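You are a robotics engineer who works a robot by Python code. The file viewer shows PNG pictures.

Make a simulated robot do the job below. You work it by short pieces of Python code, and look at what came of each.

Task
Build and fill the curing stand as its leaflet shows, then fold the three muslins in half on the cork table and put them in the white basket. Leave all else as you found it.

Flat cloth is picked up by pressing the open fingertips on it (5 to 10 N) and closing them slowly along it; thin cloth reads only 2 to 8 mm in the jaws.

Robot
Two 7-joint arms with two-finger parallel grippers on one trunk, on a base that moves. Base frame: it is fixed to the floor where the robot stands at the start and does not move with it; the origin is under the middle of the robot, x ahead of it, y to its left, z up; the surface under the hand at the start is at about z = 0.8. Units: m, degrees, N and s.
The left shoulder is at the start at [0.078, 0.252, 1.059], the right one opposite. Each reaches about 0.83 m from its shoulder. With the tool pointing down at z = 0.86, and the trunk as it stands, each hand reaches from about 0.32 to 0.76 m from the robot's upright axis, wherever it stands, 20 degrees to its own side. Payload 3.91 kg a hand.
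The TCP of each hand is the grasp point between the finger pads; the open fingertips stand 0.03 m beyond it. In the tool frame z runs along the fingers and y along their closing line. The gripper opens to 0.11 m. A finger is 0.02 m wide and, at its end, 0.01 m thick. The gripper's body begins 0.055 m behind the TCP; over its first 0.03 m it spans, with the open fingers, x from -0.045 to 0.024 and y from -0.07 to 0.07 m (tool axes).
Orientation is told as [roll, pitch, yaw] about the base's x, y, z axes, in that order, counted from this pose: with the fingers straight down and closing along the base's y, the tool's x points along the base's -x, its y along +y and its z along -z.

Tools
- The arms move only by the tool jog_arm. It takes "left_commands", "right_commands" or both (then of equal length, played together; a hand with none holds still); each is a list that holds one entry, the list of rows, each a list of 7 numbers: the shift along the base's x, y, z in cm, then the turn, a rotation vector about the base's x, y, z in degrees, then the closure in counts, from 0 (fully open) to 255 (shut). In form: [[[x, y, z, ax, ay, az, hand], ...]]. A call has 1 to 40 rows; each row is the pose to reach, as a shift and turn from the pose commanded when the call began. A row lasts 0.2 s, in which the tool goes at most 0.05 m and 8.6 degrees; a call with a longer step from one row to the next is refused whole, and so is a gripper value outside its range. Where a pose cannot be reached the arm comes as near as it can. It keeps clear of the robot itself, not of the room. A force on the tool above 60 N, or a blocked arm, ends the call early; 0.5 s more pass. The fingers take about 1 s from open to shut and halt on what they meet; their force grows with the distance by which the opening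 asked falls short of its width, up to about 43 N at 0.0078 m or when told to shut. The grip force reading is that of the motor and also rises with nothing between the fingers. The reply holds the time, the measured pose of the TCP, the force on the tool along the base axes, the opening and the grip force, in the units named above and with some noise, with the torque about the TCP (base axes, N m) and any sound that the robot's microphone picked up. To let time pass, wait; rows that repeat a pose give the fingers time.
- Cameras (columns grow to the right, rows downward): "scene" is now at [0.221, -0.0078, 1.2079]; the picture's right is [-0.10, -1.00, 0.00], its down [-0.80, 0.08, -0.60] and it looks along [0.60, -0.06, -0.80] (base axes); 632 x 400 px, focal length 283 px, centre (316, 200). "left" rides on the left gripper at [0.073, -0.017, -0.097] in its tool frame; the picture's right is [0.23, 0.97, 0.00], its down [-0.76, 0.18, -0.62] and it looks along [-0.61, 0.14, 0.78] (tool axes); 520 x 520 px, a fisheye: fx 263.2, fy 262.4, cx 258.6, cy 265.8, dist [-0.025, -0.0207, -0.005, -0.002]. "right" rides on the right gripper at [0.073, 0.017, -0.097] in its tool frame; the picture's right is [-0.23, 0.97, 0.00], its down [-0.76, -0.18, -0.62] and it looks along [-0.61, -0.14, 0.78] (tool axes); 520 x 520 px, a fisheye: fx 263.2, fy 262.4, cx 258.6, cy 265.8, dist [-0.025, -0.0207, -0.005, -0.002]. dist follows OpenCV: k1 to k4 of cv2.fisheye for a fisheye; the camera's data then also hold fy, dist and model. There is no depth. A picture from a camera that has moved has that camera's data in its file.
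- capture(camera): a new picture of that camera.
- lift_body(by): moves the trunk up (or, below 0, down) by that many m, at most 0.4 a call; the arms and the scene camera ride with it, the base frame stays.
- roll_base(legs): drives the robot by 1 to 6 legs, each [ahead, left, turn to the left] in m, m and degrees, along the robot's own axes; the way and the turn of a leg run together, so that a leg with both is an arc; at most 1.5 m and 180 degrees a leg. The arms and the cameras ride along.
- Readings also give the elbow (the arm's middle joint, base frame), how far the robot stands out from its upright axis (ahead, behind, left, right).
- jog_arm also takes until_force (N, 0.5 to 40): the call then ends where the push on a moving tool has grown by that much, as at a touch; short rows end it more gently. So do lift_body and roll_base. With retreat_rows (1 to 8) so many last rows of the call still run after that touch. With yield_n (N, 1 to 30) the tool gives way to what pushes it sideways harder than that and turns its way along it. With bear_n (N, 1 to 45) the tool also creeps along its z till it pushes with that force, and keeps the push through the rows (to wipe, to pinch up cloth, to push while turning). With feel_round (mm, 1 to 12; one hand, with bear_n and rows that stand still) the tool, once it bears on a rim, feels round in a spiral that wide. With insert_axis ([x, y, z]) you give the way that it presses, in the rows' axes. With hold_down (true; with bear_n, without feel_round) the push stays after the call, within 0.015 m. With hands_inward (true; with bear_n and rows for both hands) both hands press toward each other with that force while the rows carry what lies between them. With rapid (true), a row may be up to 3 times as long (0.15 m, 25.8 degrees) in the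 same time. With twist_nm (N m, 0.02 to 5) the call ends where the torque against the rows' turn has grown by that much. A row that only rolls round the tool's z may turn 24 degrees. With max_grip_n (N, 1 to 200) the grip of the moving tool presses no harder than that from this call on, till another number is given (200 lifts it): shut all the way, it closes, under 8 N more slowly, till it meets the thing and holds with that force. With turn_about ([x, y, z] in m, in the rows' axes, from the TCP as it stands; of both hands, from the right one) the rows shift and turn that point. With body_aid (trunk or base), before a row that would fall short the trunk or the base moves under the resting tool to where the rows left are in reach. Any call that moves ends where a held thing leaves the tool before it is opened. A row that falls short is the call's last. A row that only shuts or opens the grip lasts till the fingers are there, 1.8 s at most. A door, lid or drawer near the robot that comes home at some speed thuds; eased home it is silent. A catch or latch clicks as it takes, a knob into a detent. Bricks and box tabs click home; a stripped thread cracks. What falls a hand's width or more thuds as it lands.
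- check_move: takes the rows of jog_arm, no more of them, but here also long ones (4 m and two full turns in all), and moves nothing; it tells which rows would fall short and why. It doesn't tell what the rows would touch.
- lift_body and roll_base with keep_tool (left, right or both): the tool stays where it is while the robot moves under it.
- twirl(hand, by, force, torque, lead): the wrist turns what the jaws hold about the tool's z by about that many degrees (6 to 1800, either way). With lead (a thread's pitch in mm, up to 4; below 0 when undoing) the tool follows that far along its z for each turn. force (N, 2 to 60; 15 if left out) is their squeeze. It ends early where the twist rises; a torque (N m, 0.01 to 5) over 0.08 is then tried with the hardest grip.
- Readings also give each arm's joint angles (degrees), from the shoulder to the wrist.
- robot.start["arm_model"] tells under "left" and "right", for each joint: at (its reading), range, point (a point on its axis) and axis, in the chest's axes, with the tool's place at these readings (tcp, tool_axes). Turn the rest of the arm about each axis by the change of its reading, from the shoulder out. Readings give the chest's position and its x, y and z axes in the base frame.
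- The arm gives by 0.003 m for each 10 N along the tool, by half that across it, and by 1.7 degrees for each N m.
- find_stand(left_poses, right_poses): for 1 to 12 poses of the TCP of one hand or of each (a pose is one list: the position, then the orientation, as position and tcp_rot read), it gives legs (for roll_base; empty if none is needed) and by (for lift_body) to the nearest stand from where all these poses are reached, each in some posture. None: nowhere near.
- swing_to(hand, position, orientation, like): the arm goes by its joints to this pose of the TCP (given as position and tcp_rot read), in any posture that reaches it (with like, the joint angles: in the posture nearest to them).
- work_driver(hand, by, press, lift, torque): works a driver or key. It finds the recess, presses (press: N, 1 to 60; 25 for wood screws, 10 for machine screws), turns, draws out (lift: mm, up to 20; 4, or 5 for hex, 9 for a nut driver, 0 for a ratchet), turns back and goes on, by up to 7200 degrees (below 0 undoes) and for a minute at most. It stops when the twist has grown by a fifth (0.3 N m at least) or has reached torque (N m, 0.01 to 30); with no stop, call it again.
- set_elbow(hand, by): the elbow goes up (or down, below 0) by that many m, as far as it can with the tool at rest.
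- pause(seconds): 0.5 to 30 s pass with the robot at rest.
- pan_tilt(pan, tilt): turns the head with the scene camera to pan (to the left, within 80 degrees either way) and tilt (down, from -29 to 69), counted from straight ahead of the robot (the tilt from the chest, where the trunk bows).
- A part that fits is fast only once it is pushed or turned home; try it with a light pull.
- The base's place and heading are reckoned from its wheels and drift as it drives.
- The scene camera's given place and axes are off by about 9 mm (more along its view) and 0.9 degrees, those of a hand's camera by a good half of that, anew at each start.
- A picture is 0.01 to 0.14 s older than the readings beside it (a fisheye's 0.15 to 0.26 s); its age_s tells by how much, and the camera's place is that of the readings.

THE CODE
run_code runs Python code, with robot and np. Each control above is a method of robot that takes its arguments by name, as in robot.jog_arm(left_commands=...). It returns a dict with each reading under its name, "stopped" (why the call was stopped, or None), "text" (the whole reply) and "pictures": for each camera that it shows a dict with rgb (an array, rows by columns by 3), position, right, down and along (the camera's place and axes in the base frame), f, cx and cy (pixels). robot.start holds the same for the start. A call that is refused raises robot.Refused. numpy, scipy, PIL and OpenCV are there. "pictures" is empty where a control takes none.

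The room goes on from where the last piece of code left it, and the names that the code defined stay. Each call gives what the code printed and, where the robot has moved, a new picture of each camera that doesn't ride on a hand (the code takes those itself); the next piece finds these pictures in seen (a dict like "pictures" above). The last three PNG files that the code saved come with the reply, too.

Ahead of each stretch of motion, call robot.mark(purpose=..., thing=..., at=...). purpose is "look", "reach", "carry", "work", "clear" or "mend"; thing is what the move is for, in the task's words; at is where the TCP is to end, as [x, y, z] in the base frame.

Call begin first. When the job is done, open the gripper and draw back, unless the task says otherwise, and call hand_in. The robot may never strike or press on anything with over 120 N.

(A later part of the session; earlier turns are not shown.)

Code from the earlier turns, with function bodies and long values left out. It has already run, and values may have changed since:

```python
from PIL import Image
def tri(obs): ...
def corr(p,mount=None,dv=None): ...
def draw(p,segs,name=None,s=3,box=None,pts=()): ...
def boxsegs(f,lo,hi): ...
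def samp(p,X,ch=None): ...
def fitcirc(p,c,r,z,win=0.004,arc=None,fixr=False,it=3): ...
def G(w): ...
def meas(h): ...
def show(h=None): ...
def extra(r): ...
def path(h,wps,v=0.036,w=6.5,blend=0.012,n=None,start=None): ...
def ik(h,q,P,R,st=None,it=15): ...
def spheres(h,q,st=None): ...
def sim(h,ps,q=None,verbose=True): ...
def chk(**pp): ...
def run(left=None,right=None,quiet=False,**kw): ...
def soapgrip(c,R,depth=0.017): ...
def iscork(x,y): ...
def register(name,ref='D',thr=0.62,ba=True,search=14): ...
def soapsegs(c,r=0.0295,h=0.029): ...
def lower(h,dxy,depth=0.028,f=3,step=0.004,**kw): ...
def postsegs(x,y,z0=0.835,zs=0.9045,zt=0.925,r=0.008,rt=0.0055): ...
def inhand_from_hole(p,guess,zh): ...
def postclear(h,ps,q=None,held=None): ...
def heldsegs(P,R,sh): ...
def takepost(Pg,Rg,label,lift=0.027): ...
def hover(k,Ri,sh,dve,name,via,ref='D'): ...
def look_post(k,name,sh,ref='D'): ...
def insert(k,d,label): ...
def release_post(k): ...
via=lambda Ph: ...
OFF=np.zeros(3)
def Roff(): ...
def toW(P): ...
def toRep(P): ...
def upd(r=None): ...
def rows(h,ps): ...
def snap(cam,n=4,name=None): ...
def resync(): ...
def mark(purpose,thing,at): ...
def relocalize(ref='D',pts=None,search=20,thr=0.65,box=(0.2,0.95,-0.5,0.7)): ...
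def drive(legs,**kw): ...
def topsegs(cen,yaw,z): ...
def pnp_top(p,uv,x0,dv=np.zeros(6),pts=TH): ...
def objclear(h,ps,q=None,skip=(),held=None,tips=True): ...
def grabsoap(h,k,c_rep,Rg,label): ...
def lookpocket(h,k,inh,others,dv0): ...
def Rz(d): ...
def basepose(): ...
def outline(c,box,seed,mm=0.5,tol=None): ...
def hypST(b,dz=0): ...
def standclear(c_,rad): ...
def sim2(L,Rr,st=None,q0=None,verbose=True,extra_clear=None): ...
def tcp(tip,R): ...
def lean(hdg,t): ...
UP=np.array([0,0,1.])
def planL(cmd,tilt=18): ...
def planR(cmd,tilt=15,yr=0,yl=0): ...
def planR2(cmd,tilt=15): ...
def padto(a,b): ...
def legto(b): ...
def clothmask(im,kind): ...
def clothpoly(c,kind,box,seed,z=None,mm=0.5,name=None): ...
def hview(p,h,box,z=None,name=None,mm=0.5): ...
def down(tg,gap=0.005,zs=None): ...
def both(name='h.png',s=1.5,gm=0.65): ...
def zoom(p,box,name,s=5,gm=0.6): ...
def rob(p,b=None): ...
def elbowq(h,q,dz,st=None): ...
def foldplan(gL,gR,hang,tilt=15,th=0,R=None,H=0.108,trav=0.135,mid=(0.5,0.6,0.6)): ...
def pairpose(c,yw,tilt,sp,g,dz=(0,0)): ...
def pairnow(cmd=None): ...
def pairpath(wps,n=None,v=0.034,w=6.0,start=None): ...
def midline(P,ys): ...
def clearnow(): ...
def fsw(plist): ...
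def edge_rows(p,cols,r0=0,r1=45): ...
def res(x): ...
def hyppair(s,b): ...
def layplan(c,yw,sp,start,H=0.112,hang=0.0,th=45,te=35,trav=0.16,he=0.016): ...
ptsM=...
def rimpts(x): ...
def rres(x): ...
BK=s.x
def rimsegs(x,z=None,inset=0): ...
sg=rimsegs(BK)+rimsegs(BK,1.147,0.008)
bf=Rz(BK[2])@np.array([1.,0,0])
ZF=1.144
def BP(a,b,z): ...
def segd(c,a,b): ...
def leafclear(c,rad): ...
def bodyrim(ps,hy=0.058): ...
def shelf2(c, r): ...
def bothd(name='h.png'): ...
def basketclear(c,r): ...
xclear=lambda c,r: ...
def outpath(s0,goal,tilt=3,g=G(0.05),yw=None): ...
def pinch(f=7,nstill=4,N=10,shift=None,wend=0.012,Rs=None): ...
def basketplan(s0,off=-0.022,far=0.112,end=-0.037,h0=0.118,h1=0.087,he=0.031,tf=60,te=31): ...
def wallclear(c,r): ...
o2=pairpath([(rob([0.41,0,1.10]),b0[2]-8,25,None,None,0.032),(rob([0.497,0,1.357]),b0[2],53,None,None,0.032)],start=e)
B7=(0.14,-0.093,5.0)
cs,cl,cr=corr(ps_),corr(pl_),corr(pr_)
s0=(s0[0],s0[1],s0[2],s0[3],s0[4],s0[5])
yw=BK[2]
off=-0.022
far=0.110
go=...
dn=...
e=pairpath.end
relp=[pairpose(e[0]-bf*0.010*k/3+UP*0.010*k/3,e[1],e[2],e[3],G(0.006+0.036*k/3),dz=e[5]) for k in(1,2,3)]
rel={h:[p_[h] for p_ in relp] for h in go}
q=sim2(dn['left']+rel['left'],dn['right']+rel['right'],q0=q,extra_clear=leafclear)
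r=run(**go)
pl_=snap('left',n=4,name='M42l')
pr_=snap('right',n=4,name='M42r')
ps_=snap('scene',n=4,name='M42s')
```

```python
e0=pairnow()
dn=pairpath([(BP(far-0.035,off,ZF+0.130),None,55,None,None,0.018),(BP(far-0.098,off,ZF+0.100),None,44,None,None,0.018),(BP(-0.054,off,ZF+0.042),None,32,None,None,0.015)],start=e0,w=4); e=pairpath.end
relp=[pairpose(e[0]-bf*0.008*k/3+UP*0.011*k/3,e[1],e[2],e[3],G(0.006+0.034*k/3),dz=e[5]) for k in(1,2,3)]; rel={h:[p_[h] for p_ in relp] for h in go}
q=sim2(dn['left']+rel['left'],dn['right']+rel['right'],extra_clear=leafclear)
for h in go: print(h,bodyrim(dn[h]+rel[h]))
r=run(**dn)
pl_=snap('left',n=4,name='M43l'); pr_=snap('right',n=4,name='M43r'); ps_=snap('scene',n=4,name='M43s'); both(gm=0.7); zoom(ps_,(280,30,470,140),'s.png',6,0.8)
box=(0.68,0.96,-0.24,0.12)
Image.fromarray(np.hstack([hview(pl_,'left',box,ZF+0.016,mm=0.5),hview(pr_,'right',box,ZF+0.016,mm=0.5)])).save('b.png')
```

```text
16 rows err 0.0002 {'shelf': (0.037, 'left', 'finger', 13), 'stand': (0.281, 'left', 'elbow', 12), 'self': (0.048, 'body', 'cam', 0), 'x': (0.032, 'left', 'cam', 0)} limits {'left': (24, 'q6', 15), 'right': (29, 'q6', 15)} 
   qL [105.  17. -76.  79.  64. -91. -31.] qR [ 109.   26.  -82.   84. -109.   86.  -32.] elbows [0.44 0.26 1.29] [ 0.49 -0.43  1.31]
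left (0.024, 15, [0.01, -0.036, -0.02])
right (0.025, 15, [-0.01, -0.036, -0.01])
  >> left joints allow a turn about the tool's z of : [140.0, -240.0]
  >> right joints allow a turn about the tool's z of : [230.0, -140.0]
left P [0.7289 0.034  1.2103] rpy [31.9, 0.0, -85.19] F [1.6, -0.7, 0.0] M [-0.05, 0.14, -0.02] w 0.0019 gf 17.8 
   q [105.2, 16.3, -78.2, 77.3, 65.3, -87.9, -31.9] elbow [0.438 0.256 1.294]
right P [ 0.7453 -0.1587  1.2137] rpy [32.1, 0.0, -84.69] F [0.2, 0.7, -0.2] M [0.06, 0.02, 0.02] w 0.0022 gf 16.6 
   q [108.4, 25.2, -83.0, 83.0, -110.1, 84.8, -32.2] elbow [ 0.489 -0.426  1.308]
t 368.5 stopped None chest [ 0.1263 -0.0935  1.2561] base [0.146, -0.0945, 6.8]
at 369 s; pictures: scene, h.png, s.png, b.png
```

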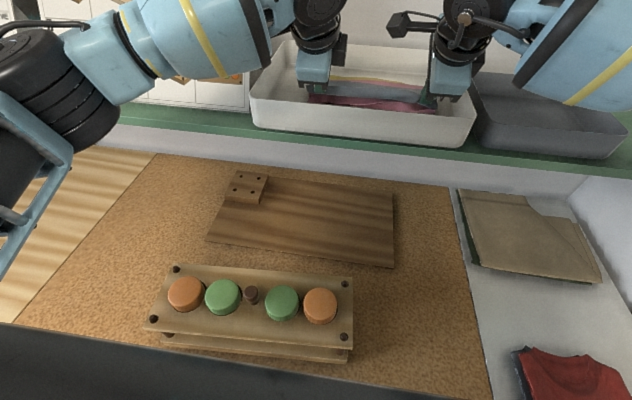

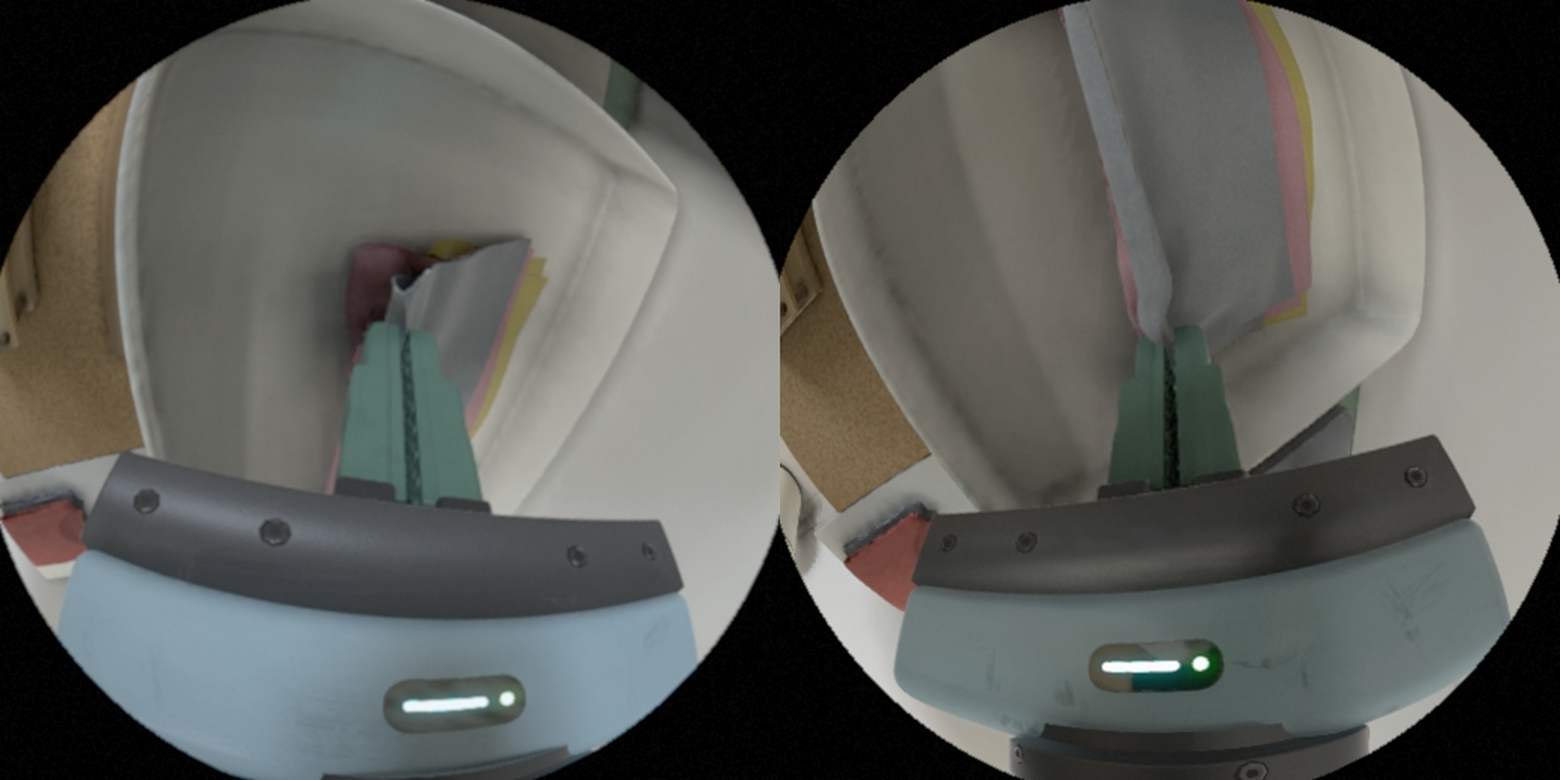

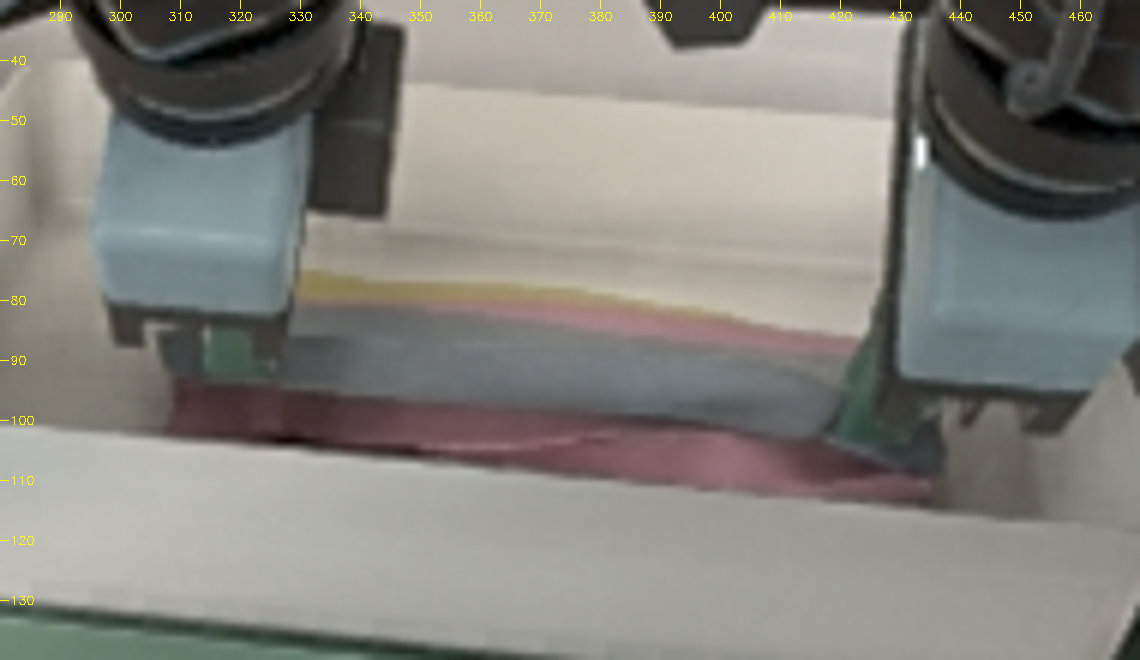

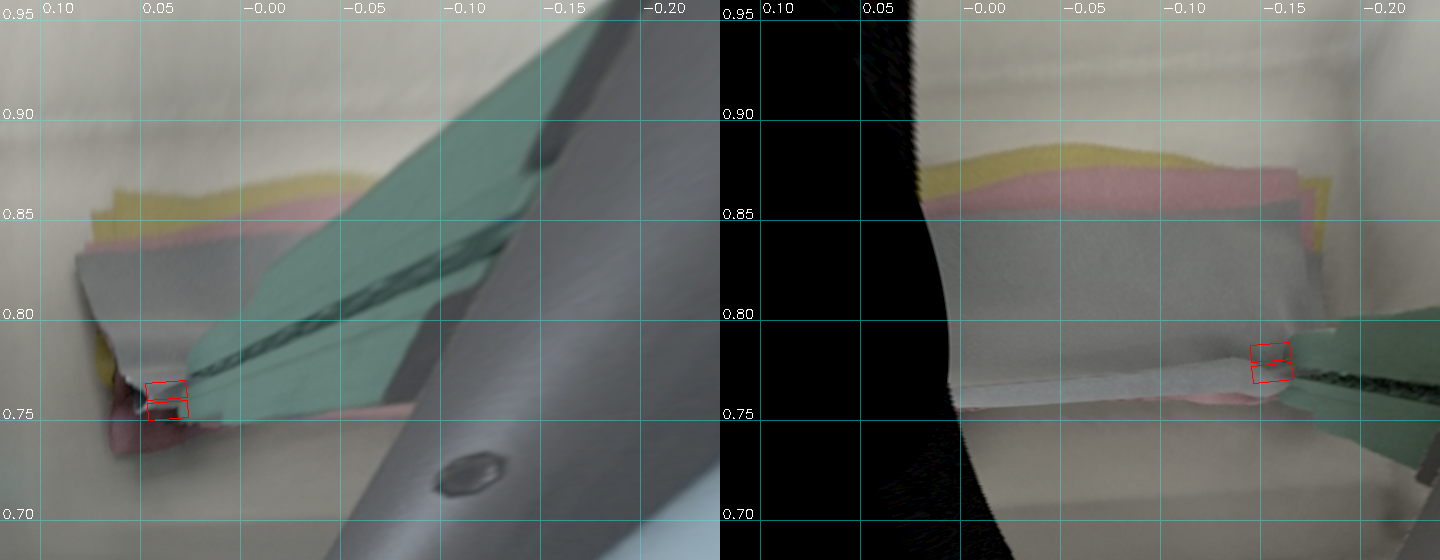

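```python
mark('clear','blue muslin',rel['left'][-1][0])
r=run(**rel)
pl_=snap('left',n=8,name='M44l'); pr_=snap('right',n=8,name='M44r'); ps_=snap('scene',n=4,name='M44s')
zoom(pl_,(200,130,400,340),'a.png',5,0.7); zoom(pr_,(160,0,400,280),'c.png',4,0.7)
Image.fromarray(np.hstack([hview(pl_,'left',box,ZF+0.018,mm=0.5),hview(pr_,'right',box,ZF+0.018,mm=0.5)])).save('b.png')
```

```text
>> left joints allow a turn about the tool's z of : [140.0, -240.0]
  >> right joints allow a turn about the tool's z of : [230.0, -140.0]
left P [0.7203 0.0329 1.2212] rpy [31.9, 0.0, -85.19] F [1.4, 0.4, -0.4] M [-0.05, 0.12, -0.03] w 0.04 gf 0.0 
   q [106.0, 16.8, -77.6, 78.9, 65.9, -89.5, -31.1] elbow [0.438 0.259 1.299]
right P [ 0.7375 -0.1597  1.2247] rpy [32.1, 0.0, -84.69] F [-0.2, 0.0, 0.0] M [0.0, 0.0, 0.0] w 0.0407 gf 0.0 
   q [109.4, 25.7, -82.4, 84.4, -109.3, 86.2, -31.6] elbow [ 0.488 -0.429  1.313]
t 369.5 stopped None chest [ 0.1262 -0.0935  1.2561] base [0.1459, -0.0946, 6.8]
at 370 s; pictures: scene, a.png, c.png, b.png
```

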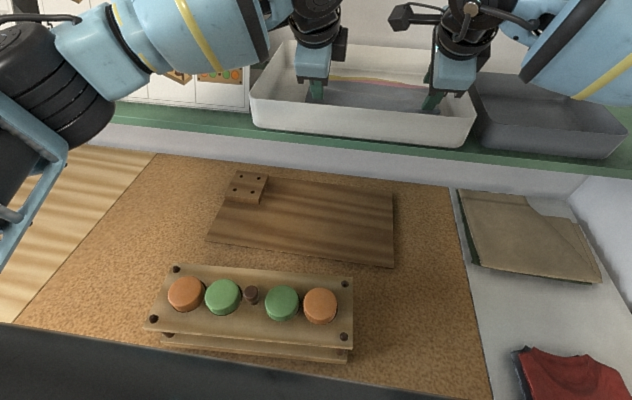

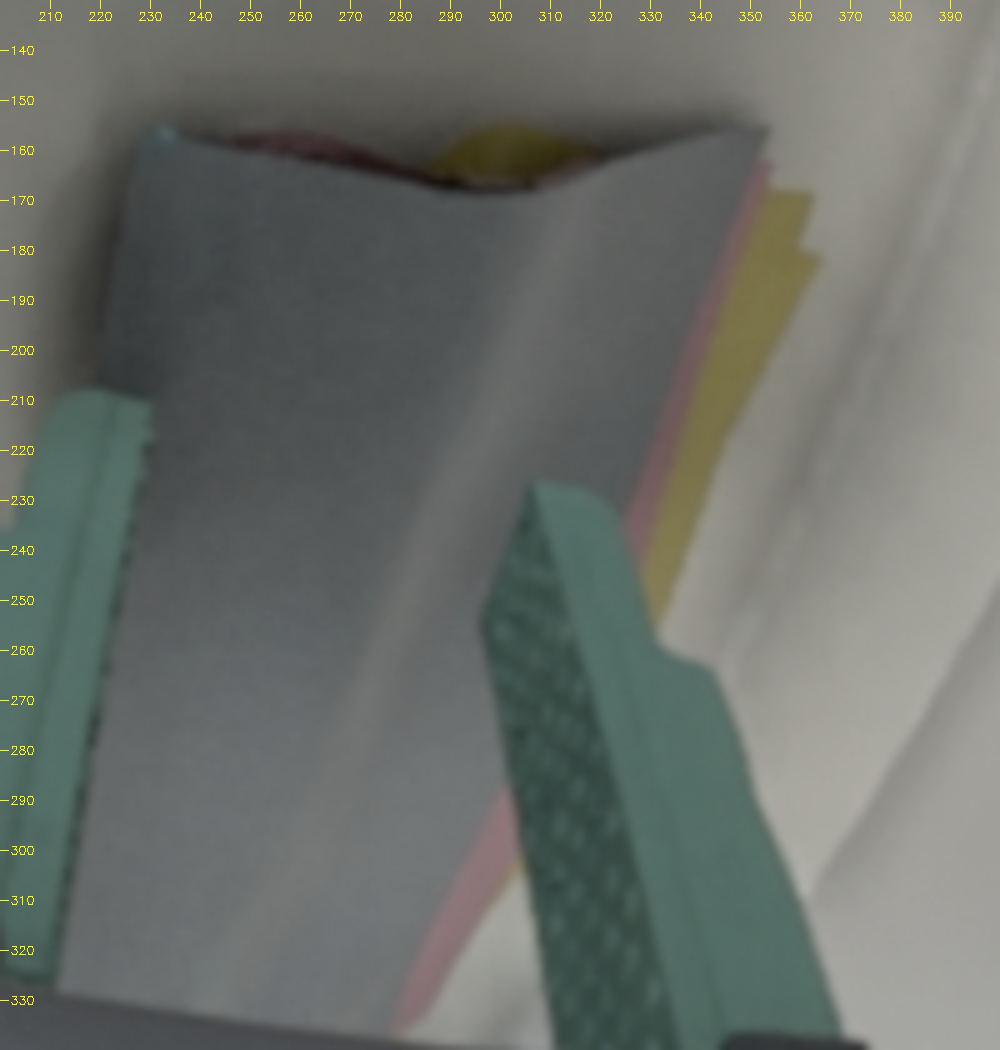

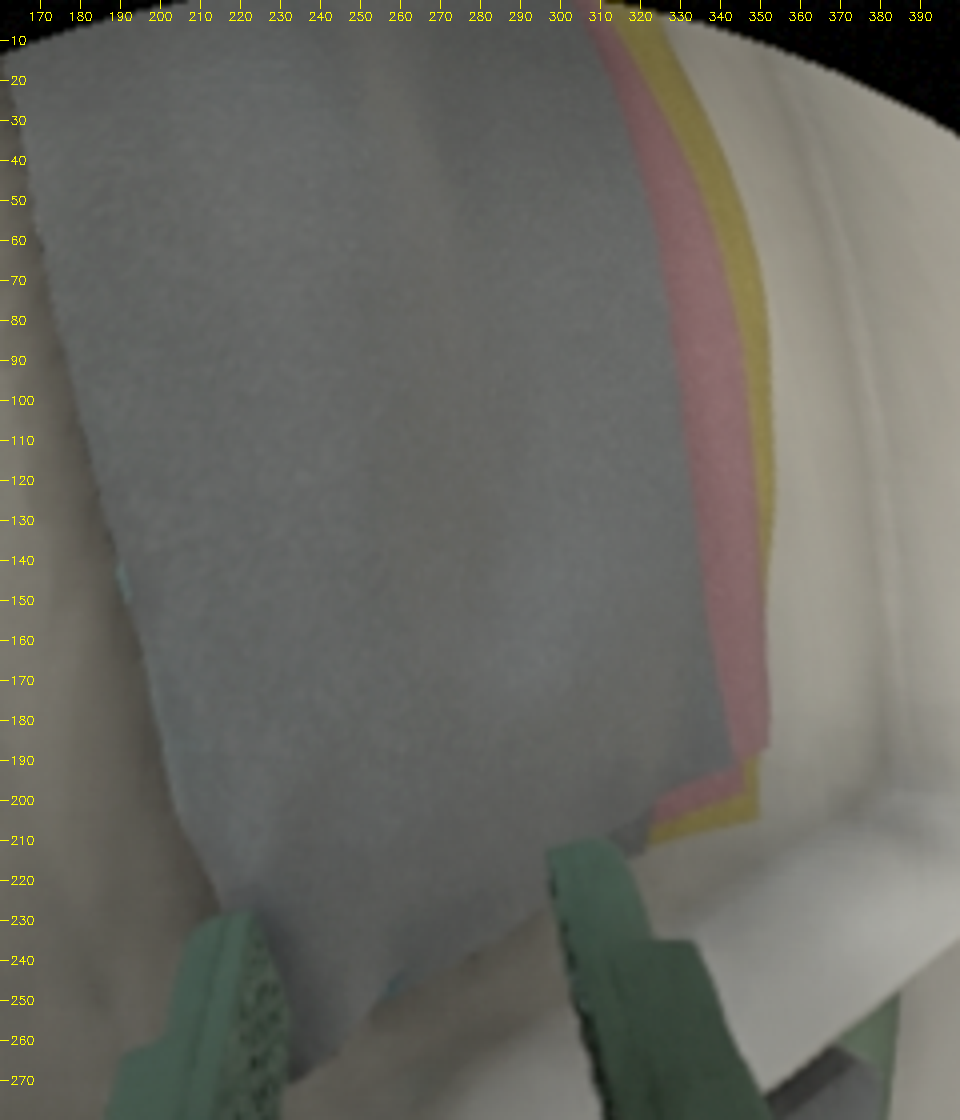

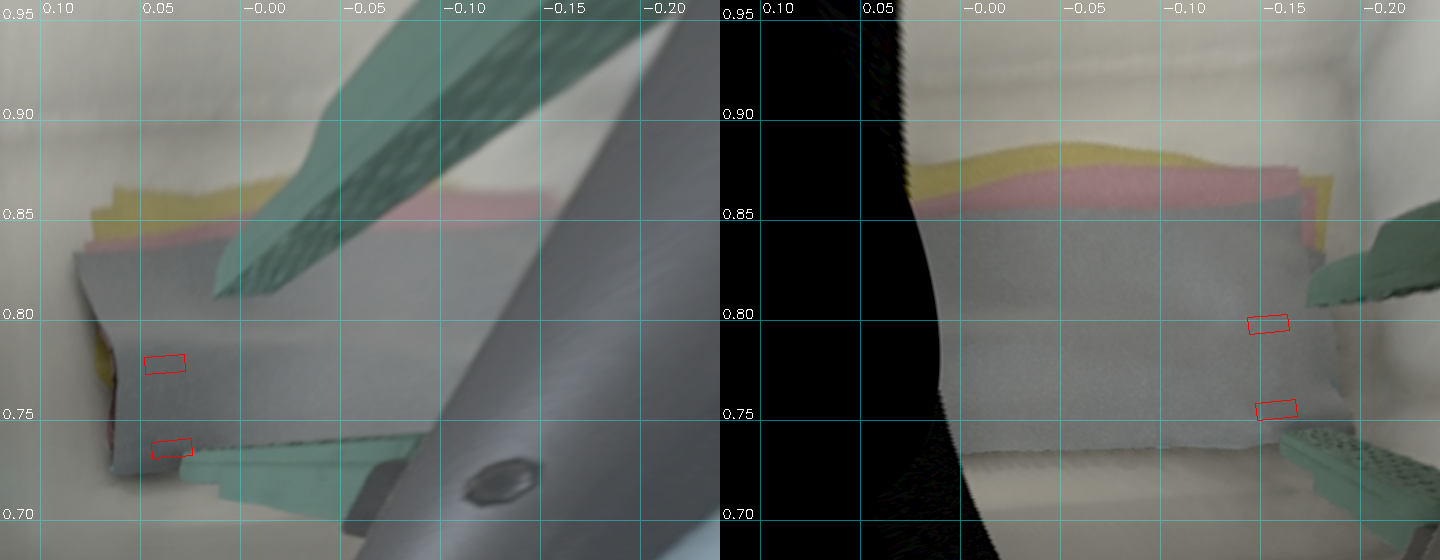

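```python
s0=pairnow(); c0=s0[0]
o=pairpath([(c0+UP*0.035-bf*0.004,None,None,None,None,0.022),(np.array([*(c0-bf*0.03)[:2],1.285]),None,36,None,G(0.075),0.028)],start=s0)
sim2(o['left'],o['right'],extra_clear=xclear); print([bodyrim(o[h]) for h in o])
mark('clear','blue muslin',o['left'][-1][0])
r=run(**o,quiet=True)
pl_=snap('left',n=8,name='M45l'); pr_=snap('right',n=8,name='M45r'); ps_=snap('scene',n=8,name='M45s')
zoom(pl_,(170,100,360,340),'a.png',5,0.7); zoom(pr_,(170,0,370,240),'c.png',5,0.7)
Image.fromarray(np.hstack([hview(pl_,'left',box,ZF+0.018,mm=0.5),hview(pr_,'right',box,ZF+0.018,mm=0.5)])).save('b.png')
```

```text
6 rows err 0.0001 {'shelf': (0.046, 'left', 'finger', 0), 'stand': (0.296, 'left', 'elbow', 0), 'self': (0.048, 'body', 'cam', 0), 'x': (0.029, 'left', 'finger', 0)} limits {'left': (19, 'q6', 4), 'right': (23, 'q6', 5)} 
   qL [114.  18. -74.  83.  69. -96. -29.] qR [ 117.   26.  -79.   88. -106.   92.  -30.] elbows [0.43 0.26 1.34] [ 0.48 -0.43  1.35]
[(0.027, 0, [0.01, -0.036, -0.01]), (0.029, 0, [0.01, -0.036, -0.01])]
  >> left joints allow a turn about the tool's z of : [140.0, -210.0]
  >> right joints allow a turn about the tool's z of : [210.0, -140.0]
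at 371 s; pictures: scene, a.png, c.png, b.png
```

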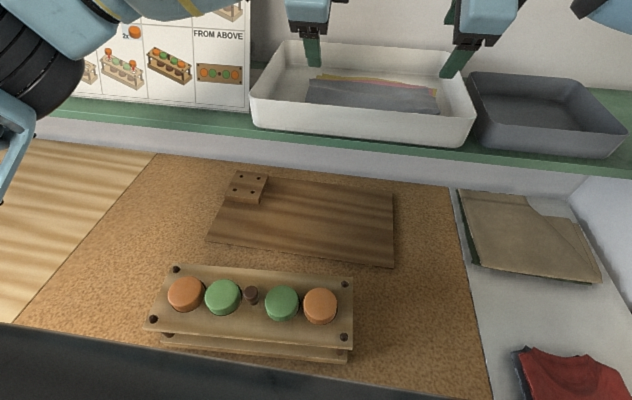

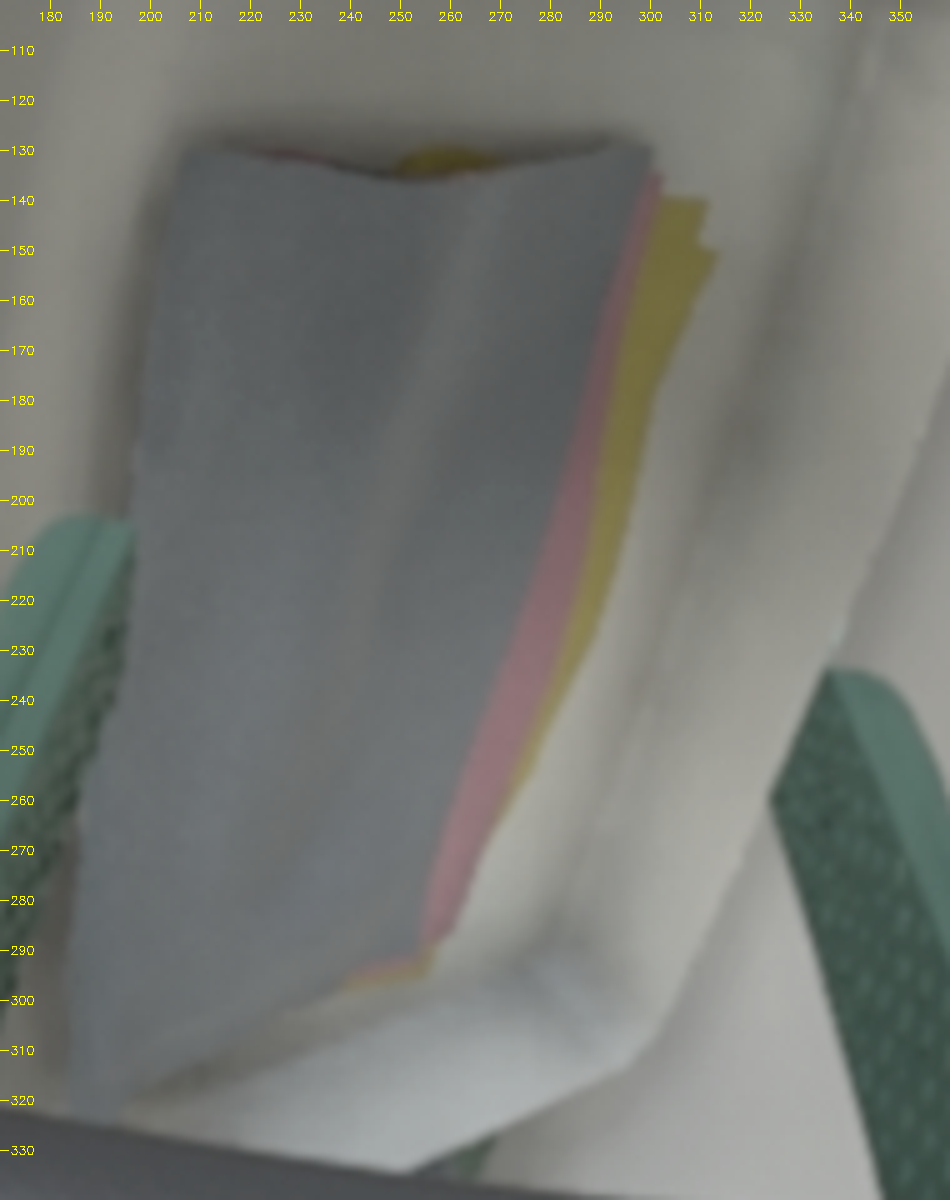

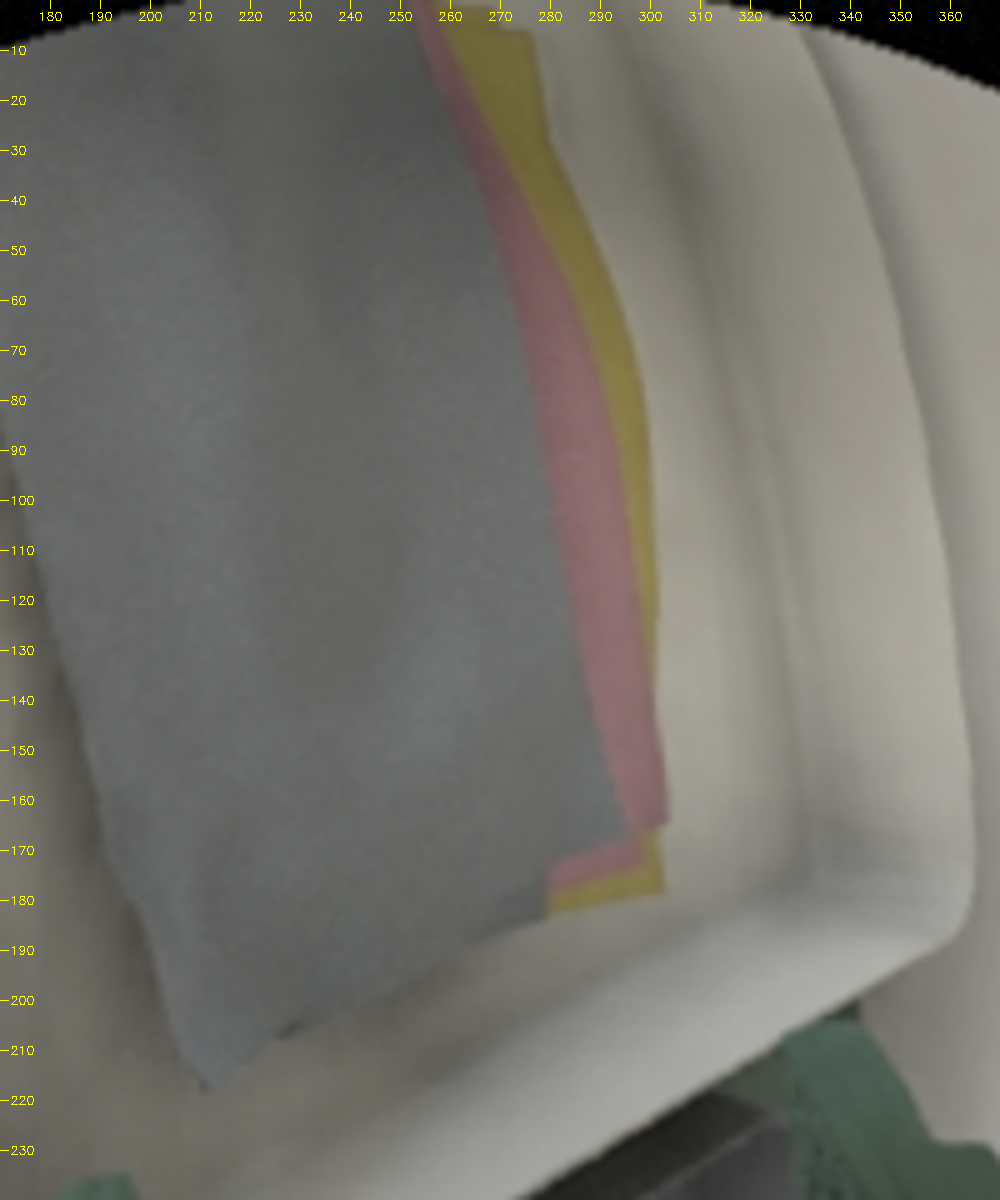

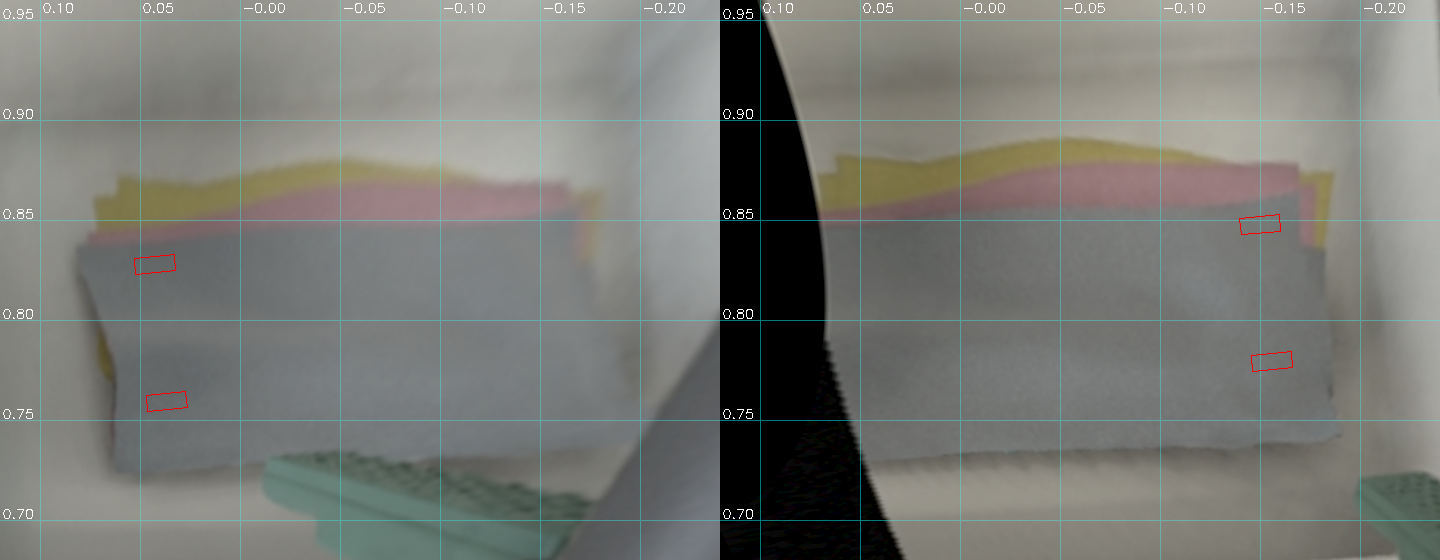

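```python
import inspect
print(pairnow())
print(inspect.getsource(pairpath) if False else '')
o=pairpath([(np.array([0.58,-0.075,1.27]),None,38,None,None)])
print(len(o['left']), o['left'][-1], o['right'][-1])
print(sim2(o['left'],o['right'],extra_clear=xclear))
print(chk(**o))
p=snap('scene',1,'pre_clear')
```

```text
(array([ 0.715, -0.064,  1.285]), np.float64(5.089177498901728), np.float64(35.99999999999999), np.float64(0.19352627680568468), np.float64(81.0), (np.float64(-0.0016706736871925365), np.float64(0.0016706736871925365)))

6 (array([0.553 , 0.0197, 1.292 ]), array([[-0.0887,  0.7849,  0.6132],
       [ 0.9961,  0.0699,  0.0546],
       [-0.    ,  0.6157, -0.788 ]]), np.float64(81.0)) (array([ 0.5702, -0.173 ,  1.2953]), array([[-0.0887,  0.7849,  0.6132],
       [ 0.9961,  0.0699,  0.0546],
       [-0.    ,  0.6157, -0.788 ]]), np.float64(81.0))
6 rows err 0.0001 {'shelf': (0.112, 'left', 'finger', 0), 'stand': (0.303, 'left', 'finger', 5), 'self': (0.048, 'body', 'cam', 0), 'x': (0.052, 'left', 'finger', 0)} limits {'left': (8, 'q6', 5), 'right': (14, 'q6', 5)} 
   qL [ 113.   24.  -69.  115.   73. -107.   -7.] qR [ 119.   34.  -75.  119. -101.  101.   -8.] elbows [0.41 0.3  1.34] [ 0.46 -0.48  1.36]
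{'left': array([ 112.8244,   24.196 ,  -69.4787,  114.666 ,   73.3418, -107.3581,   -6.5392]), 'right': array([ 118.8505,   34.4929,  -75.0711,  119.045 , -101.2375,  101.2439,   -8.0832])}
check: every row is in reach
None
at 371 s; pictures: scene
```

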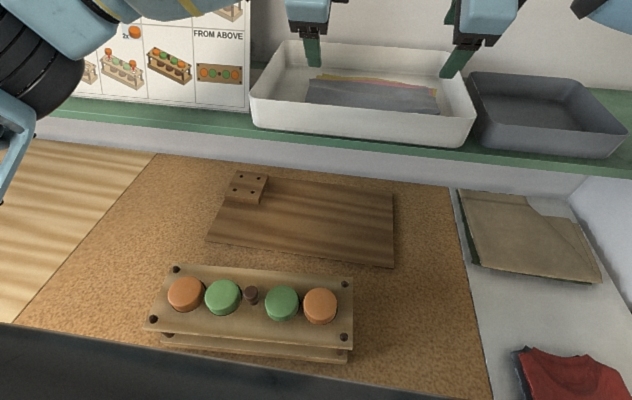

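```python
both()
zoom(p,(280,50,470,140),'zb',5,1.0)
```

```text
Traceback (most recent call last):
  File "code160", line 2, in <module>
    zoom(p,(280,50,470,140),'zb',5,1.0)
    ~~~~^^^^^^^^^^^^^^^^^^^^^^^^^^^^^^^
  File "code98", line 3, in zoom
    q=dict(p); q['rgb']=(255*(p['rgb']/255.)**gm).astype(np.uint8); gcrop(q,box,name,s)
                                                                    ~~~~~^^^^^^^^^^^^^^
  File "code10", line 8, in gcrop
    if name: Image.fromarray(im).save(name)
             ~~~~~~~~~~~~~~~~~~~~~~~~^^^^^^
ValueError: unknown file extension:
at 371 s; pictures: h.png
```

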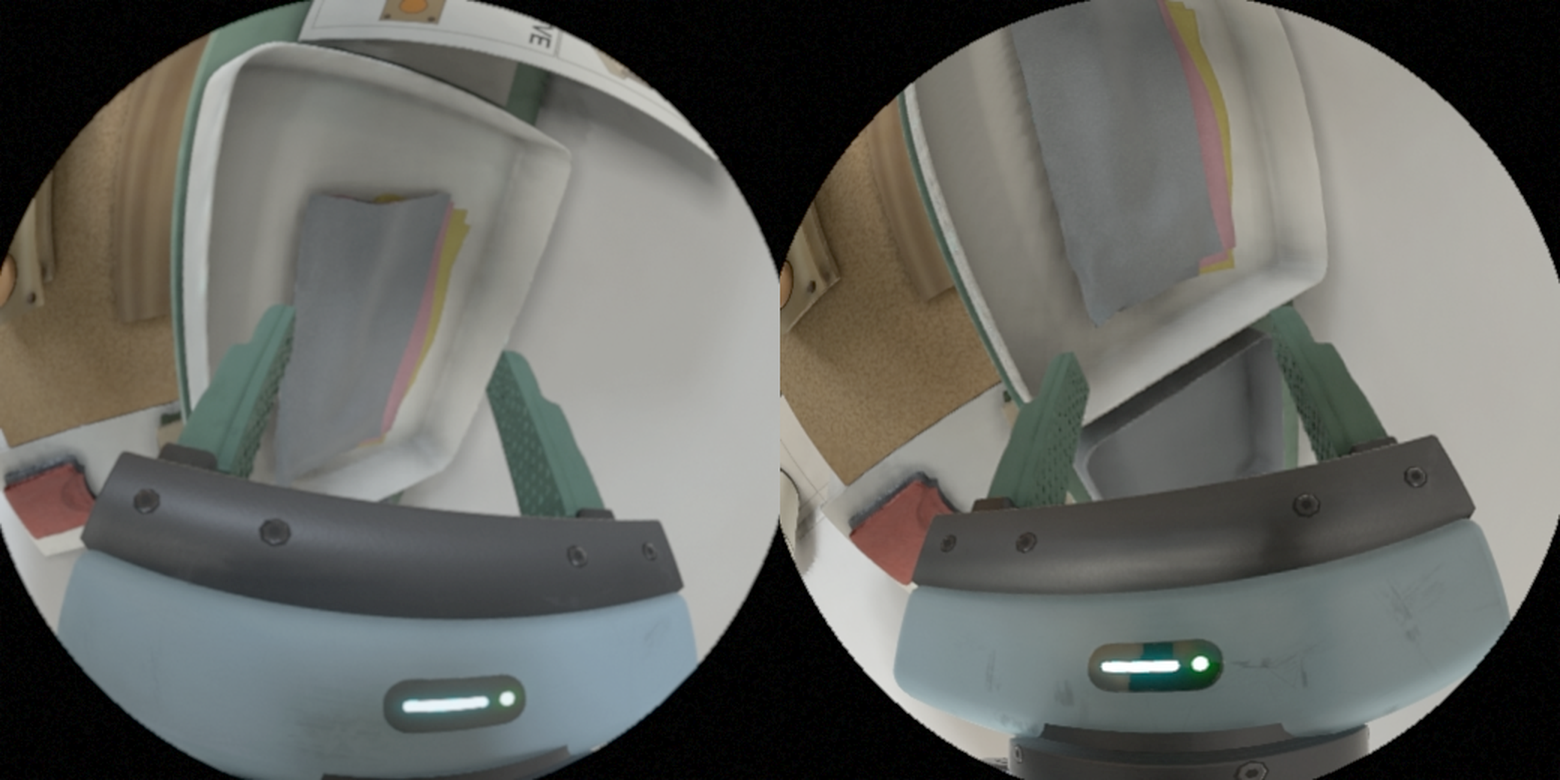

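```python
mark('clear','white basket with the three muslins',[0.56,-0.077,1.293])
r=run(**o)
p=snap('scene',1,'final.png')
zoom(p,(240,30,490,160),'zb.png',4,1.0)
zoom(p,(130,240,380,380),'zs.png',4,1.0)
```

```text
>> left joints allow a turn about the tool's z of : [170.0, -180.0]
  >> right joints allow a turn about the tool's z of : [180.0, -160.0]
left P [0.5529 0.0198 1.2918] rpy [38.0, -0.1, -84.99] F [1.6, 0.6, -0.4] M [-0.07, 0.12, -0.04] w 0.0751 gf 0.0 
   q [120.3, 26.2, -77.4, 114.8, 78.1, -100.3, -4.5] elbow [0.398 0.308 1.37 ]
right P [ 0.57   -0.1731  1.2952] rpy [38.0, 0.0, -84.89] F [0.2, -0.2, -0.4] M [0.02, 0.01, 0.02] w 0.0747 gf 0.0 
   q [119.9, 34.7, -75.8, 119.2, -100.7, 100.7, -7.9] elbow [ 0.456 -0.481  1.361]
t 372.8 stopped None chest [ 0.1273 -0.0934  1.2557] base [0.146, -0.0945, 6.8]
at 373 s; pictures: scene, zb.png, zs.png
```

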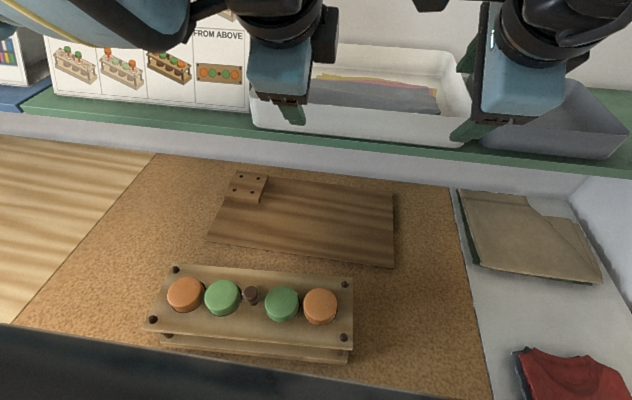

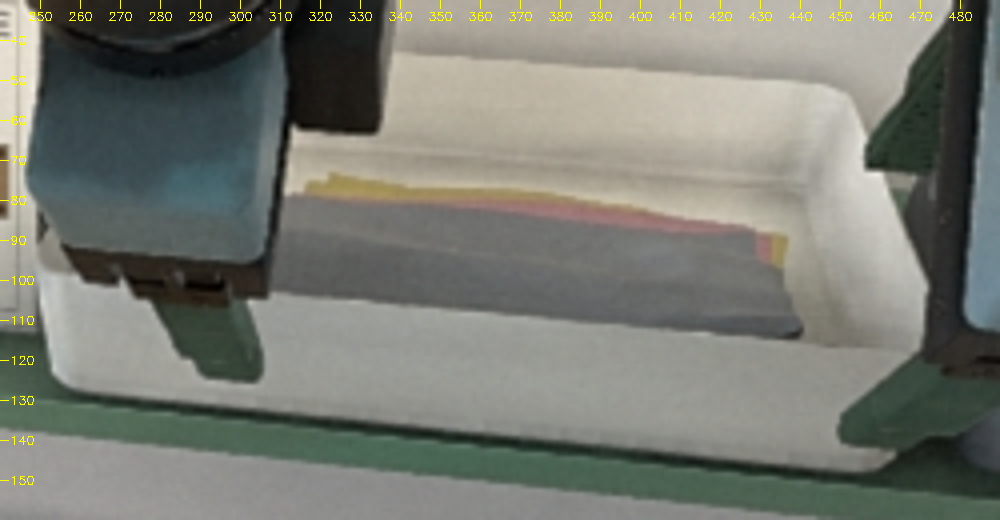

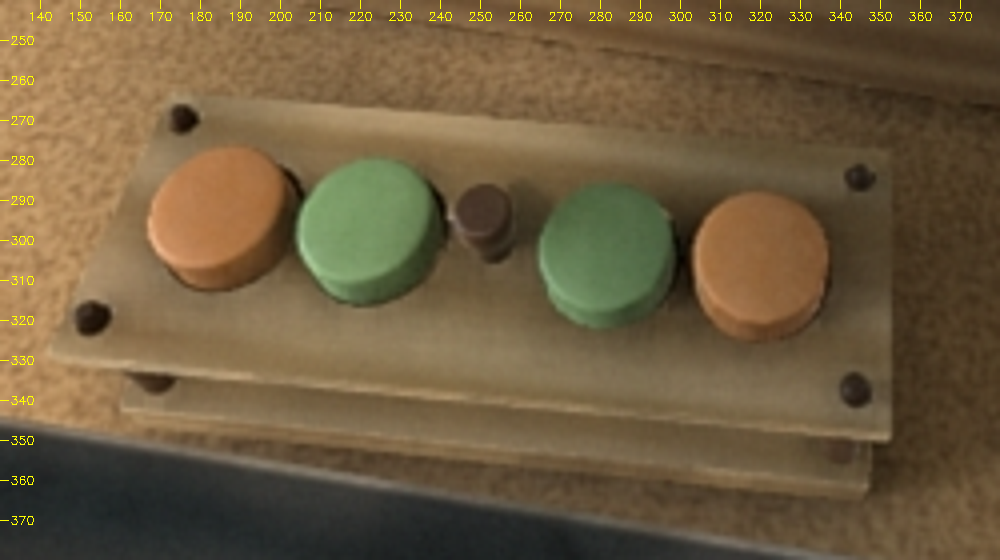

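Request:
hand_in()

```text
Handed in.
```

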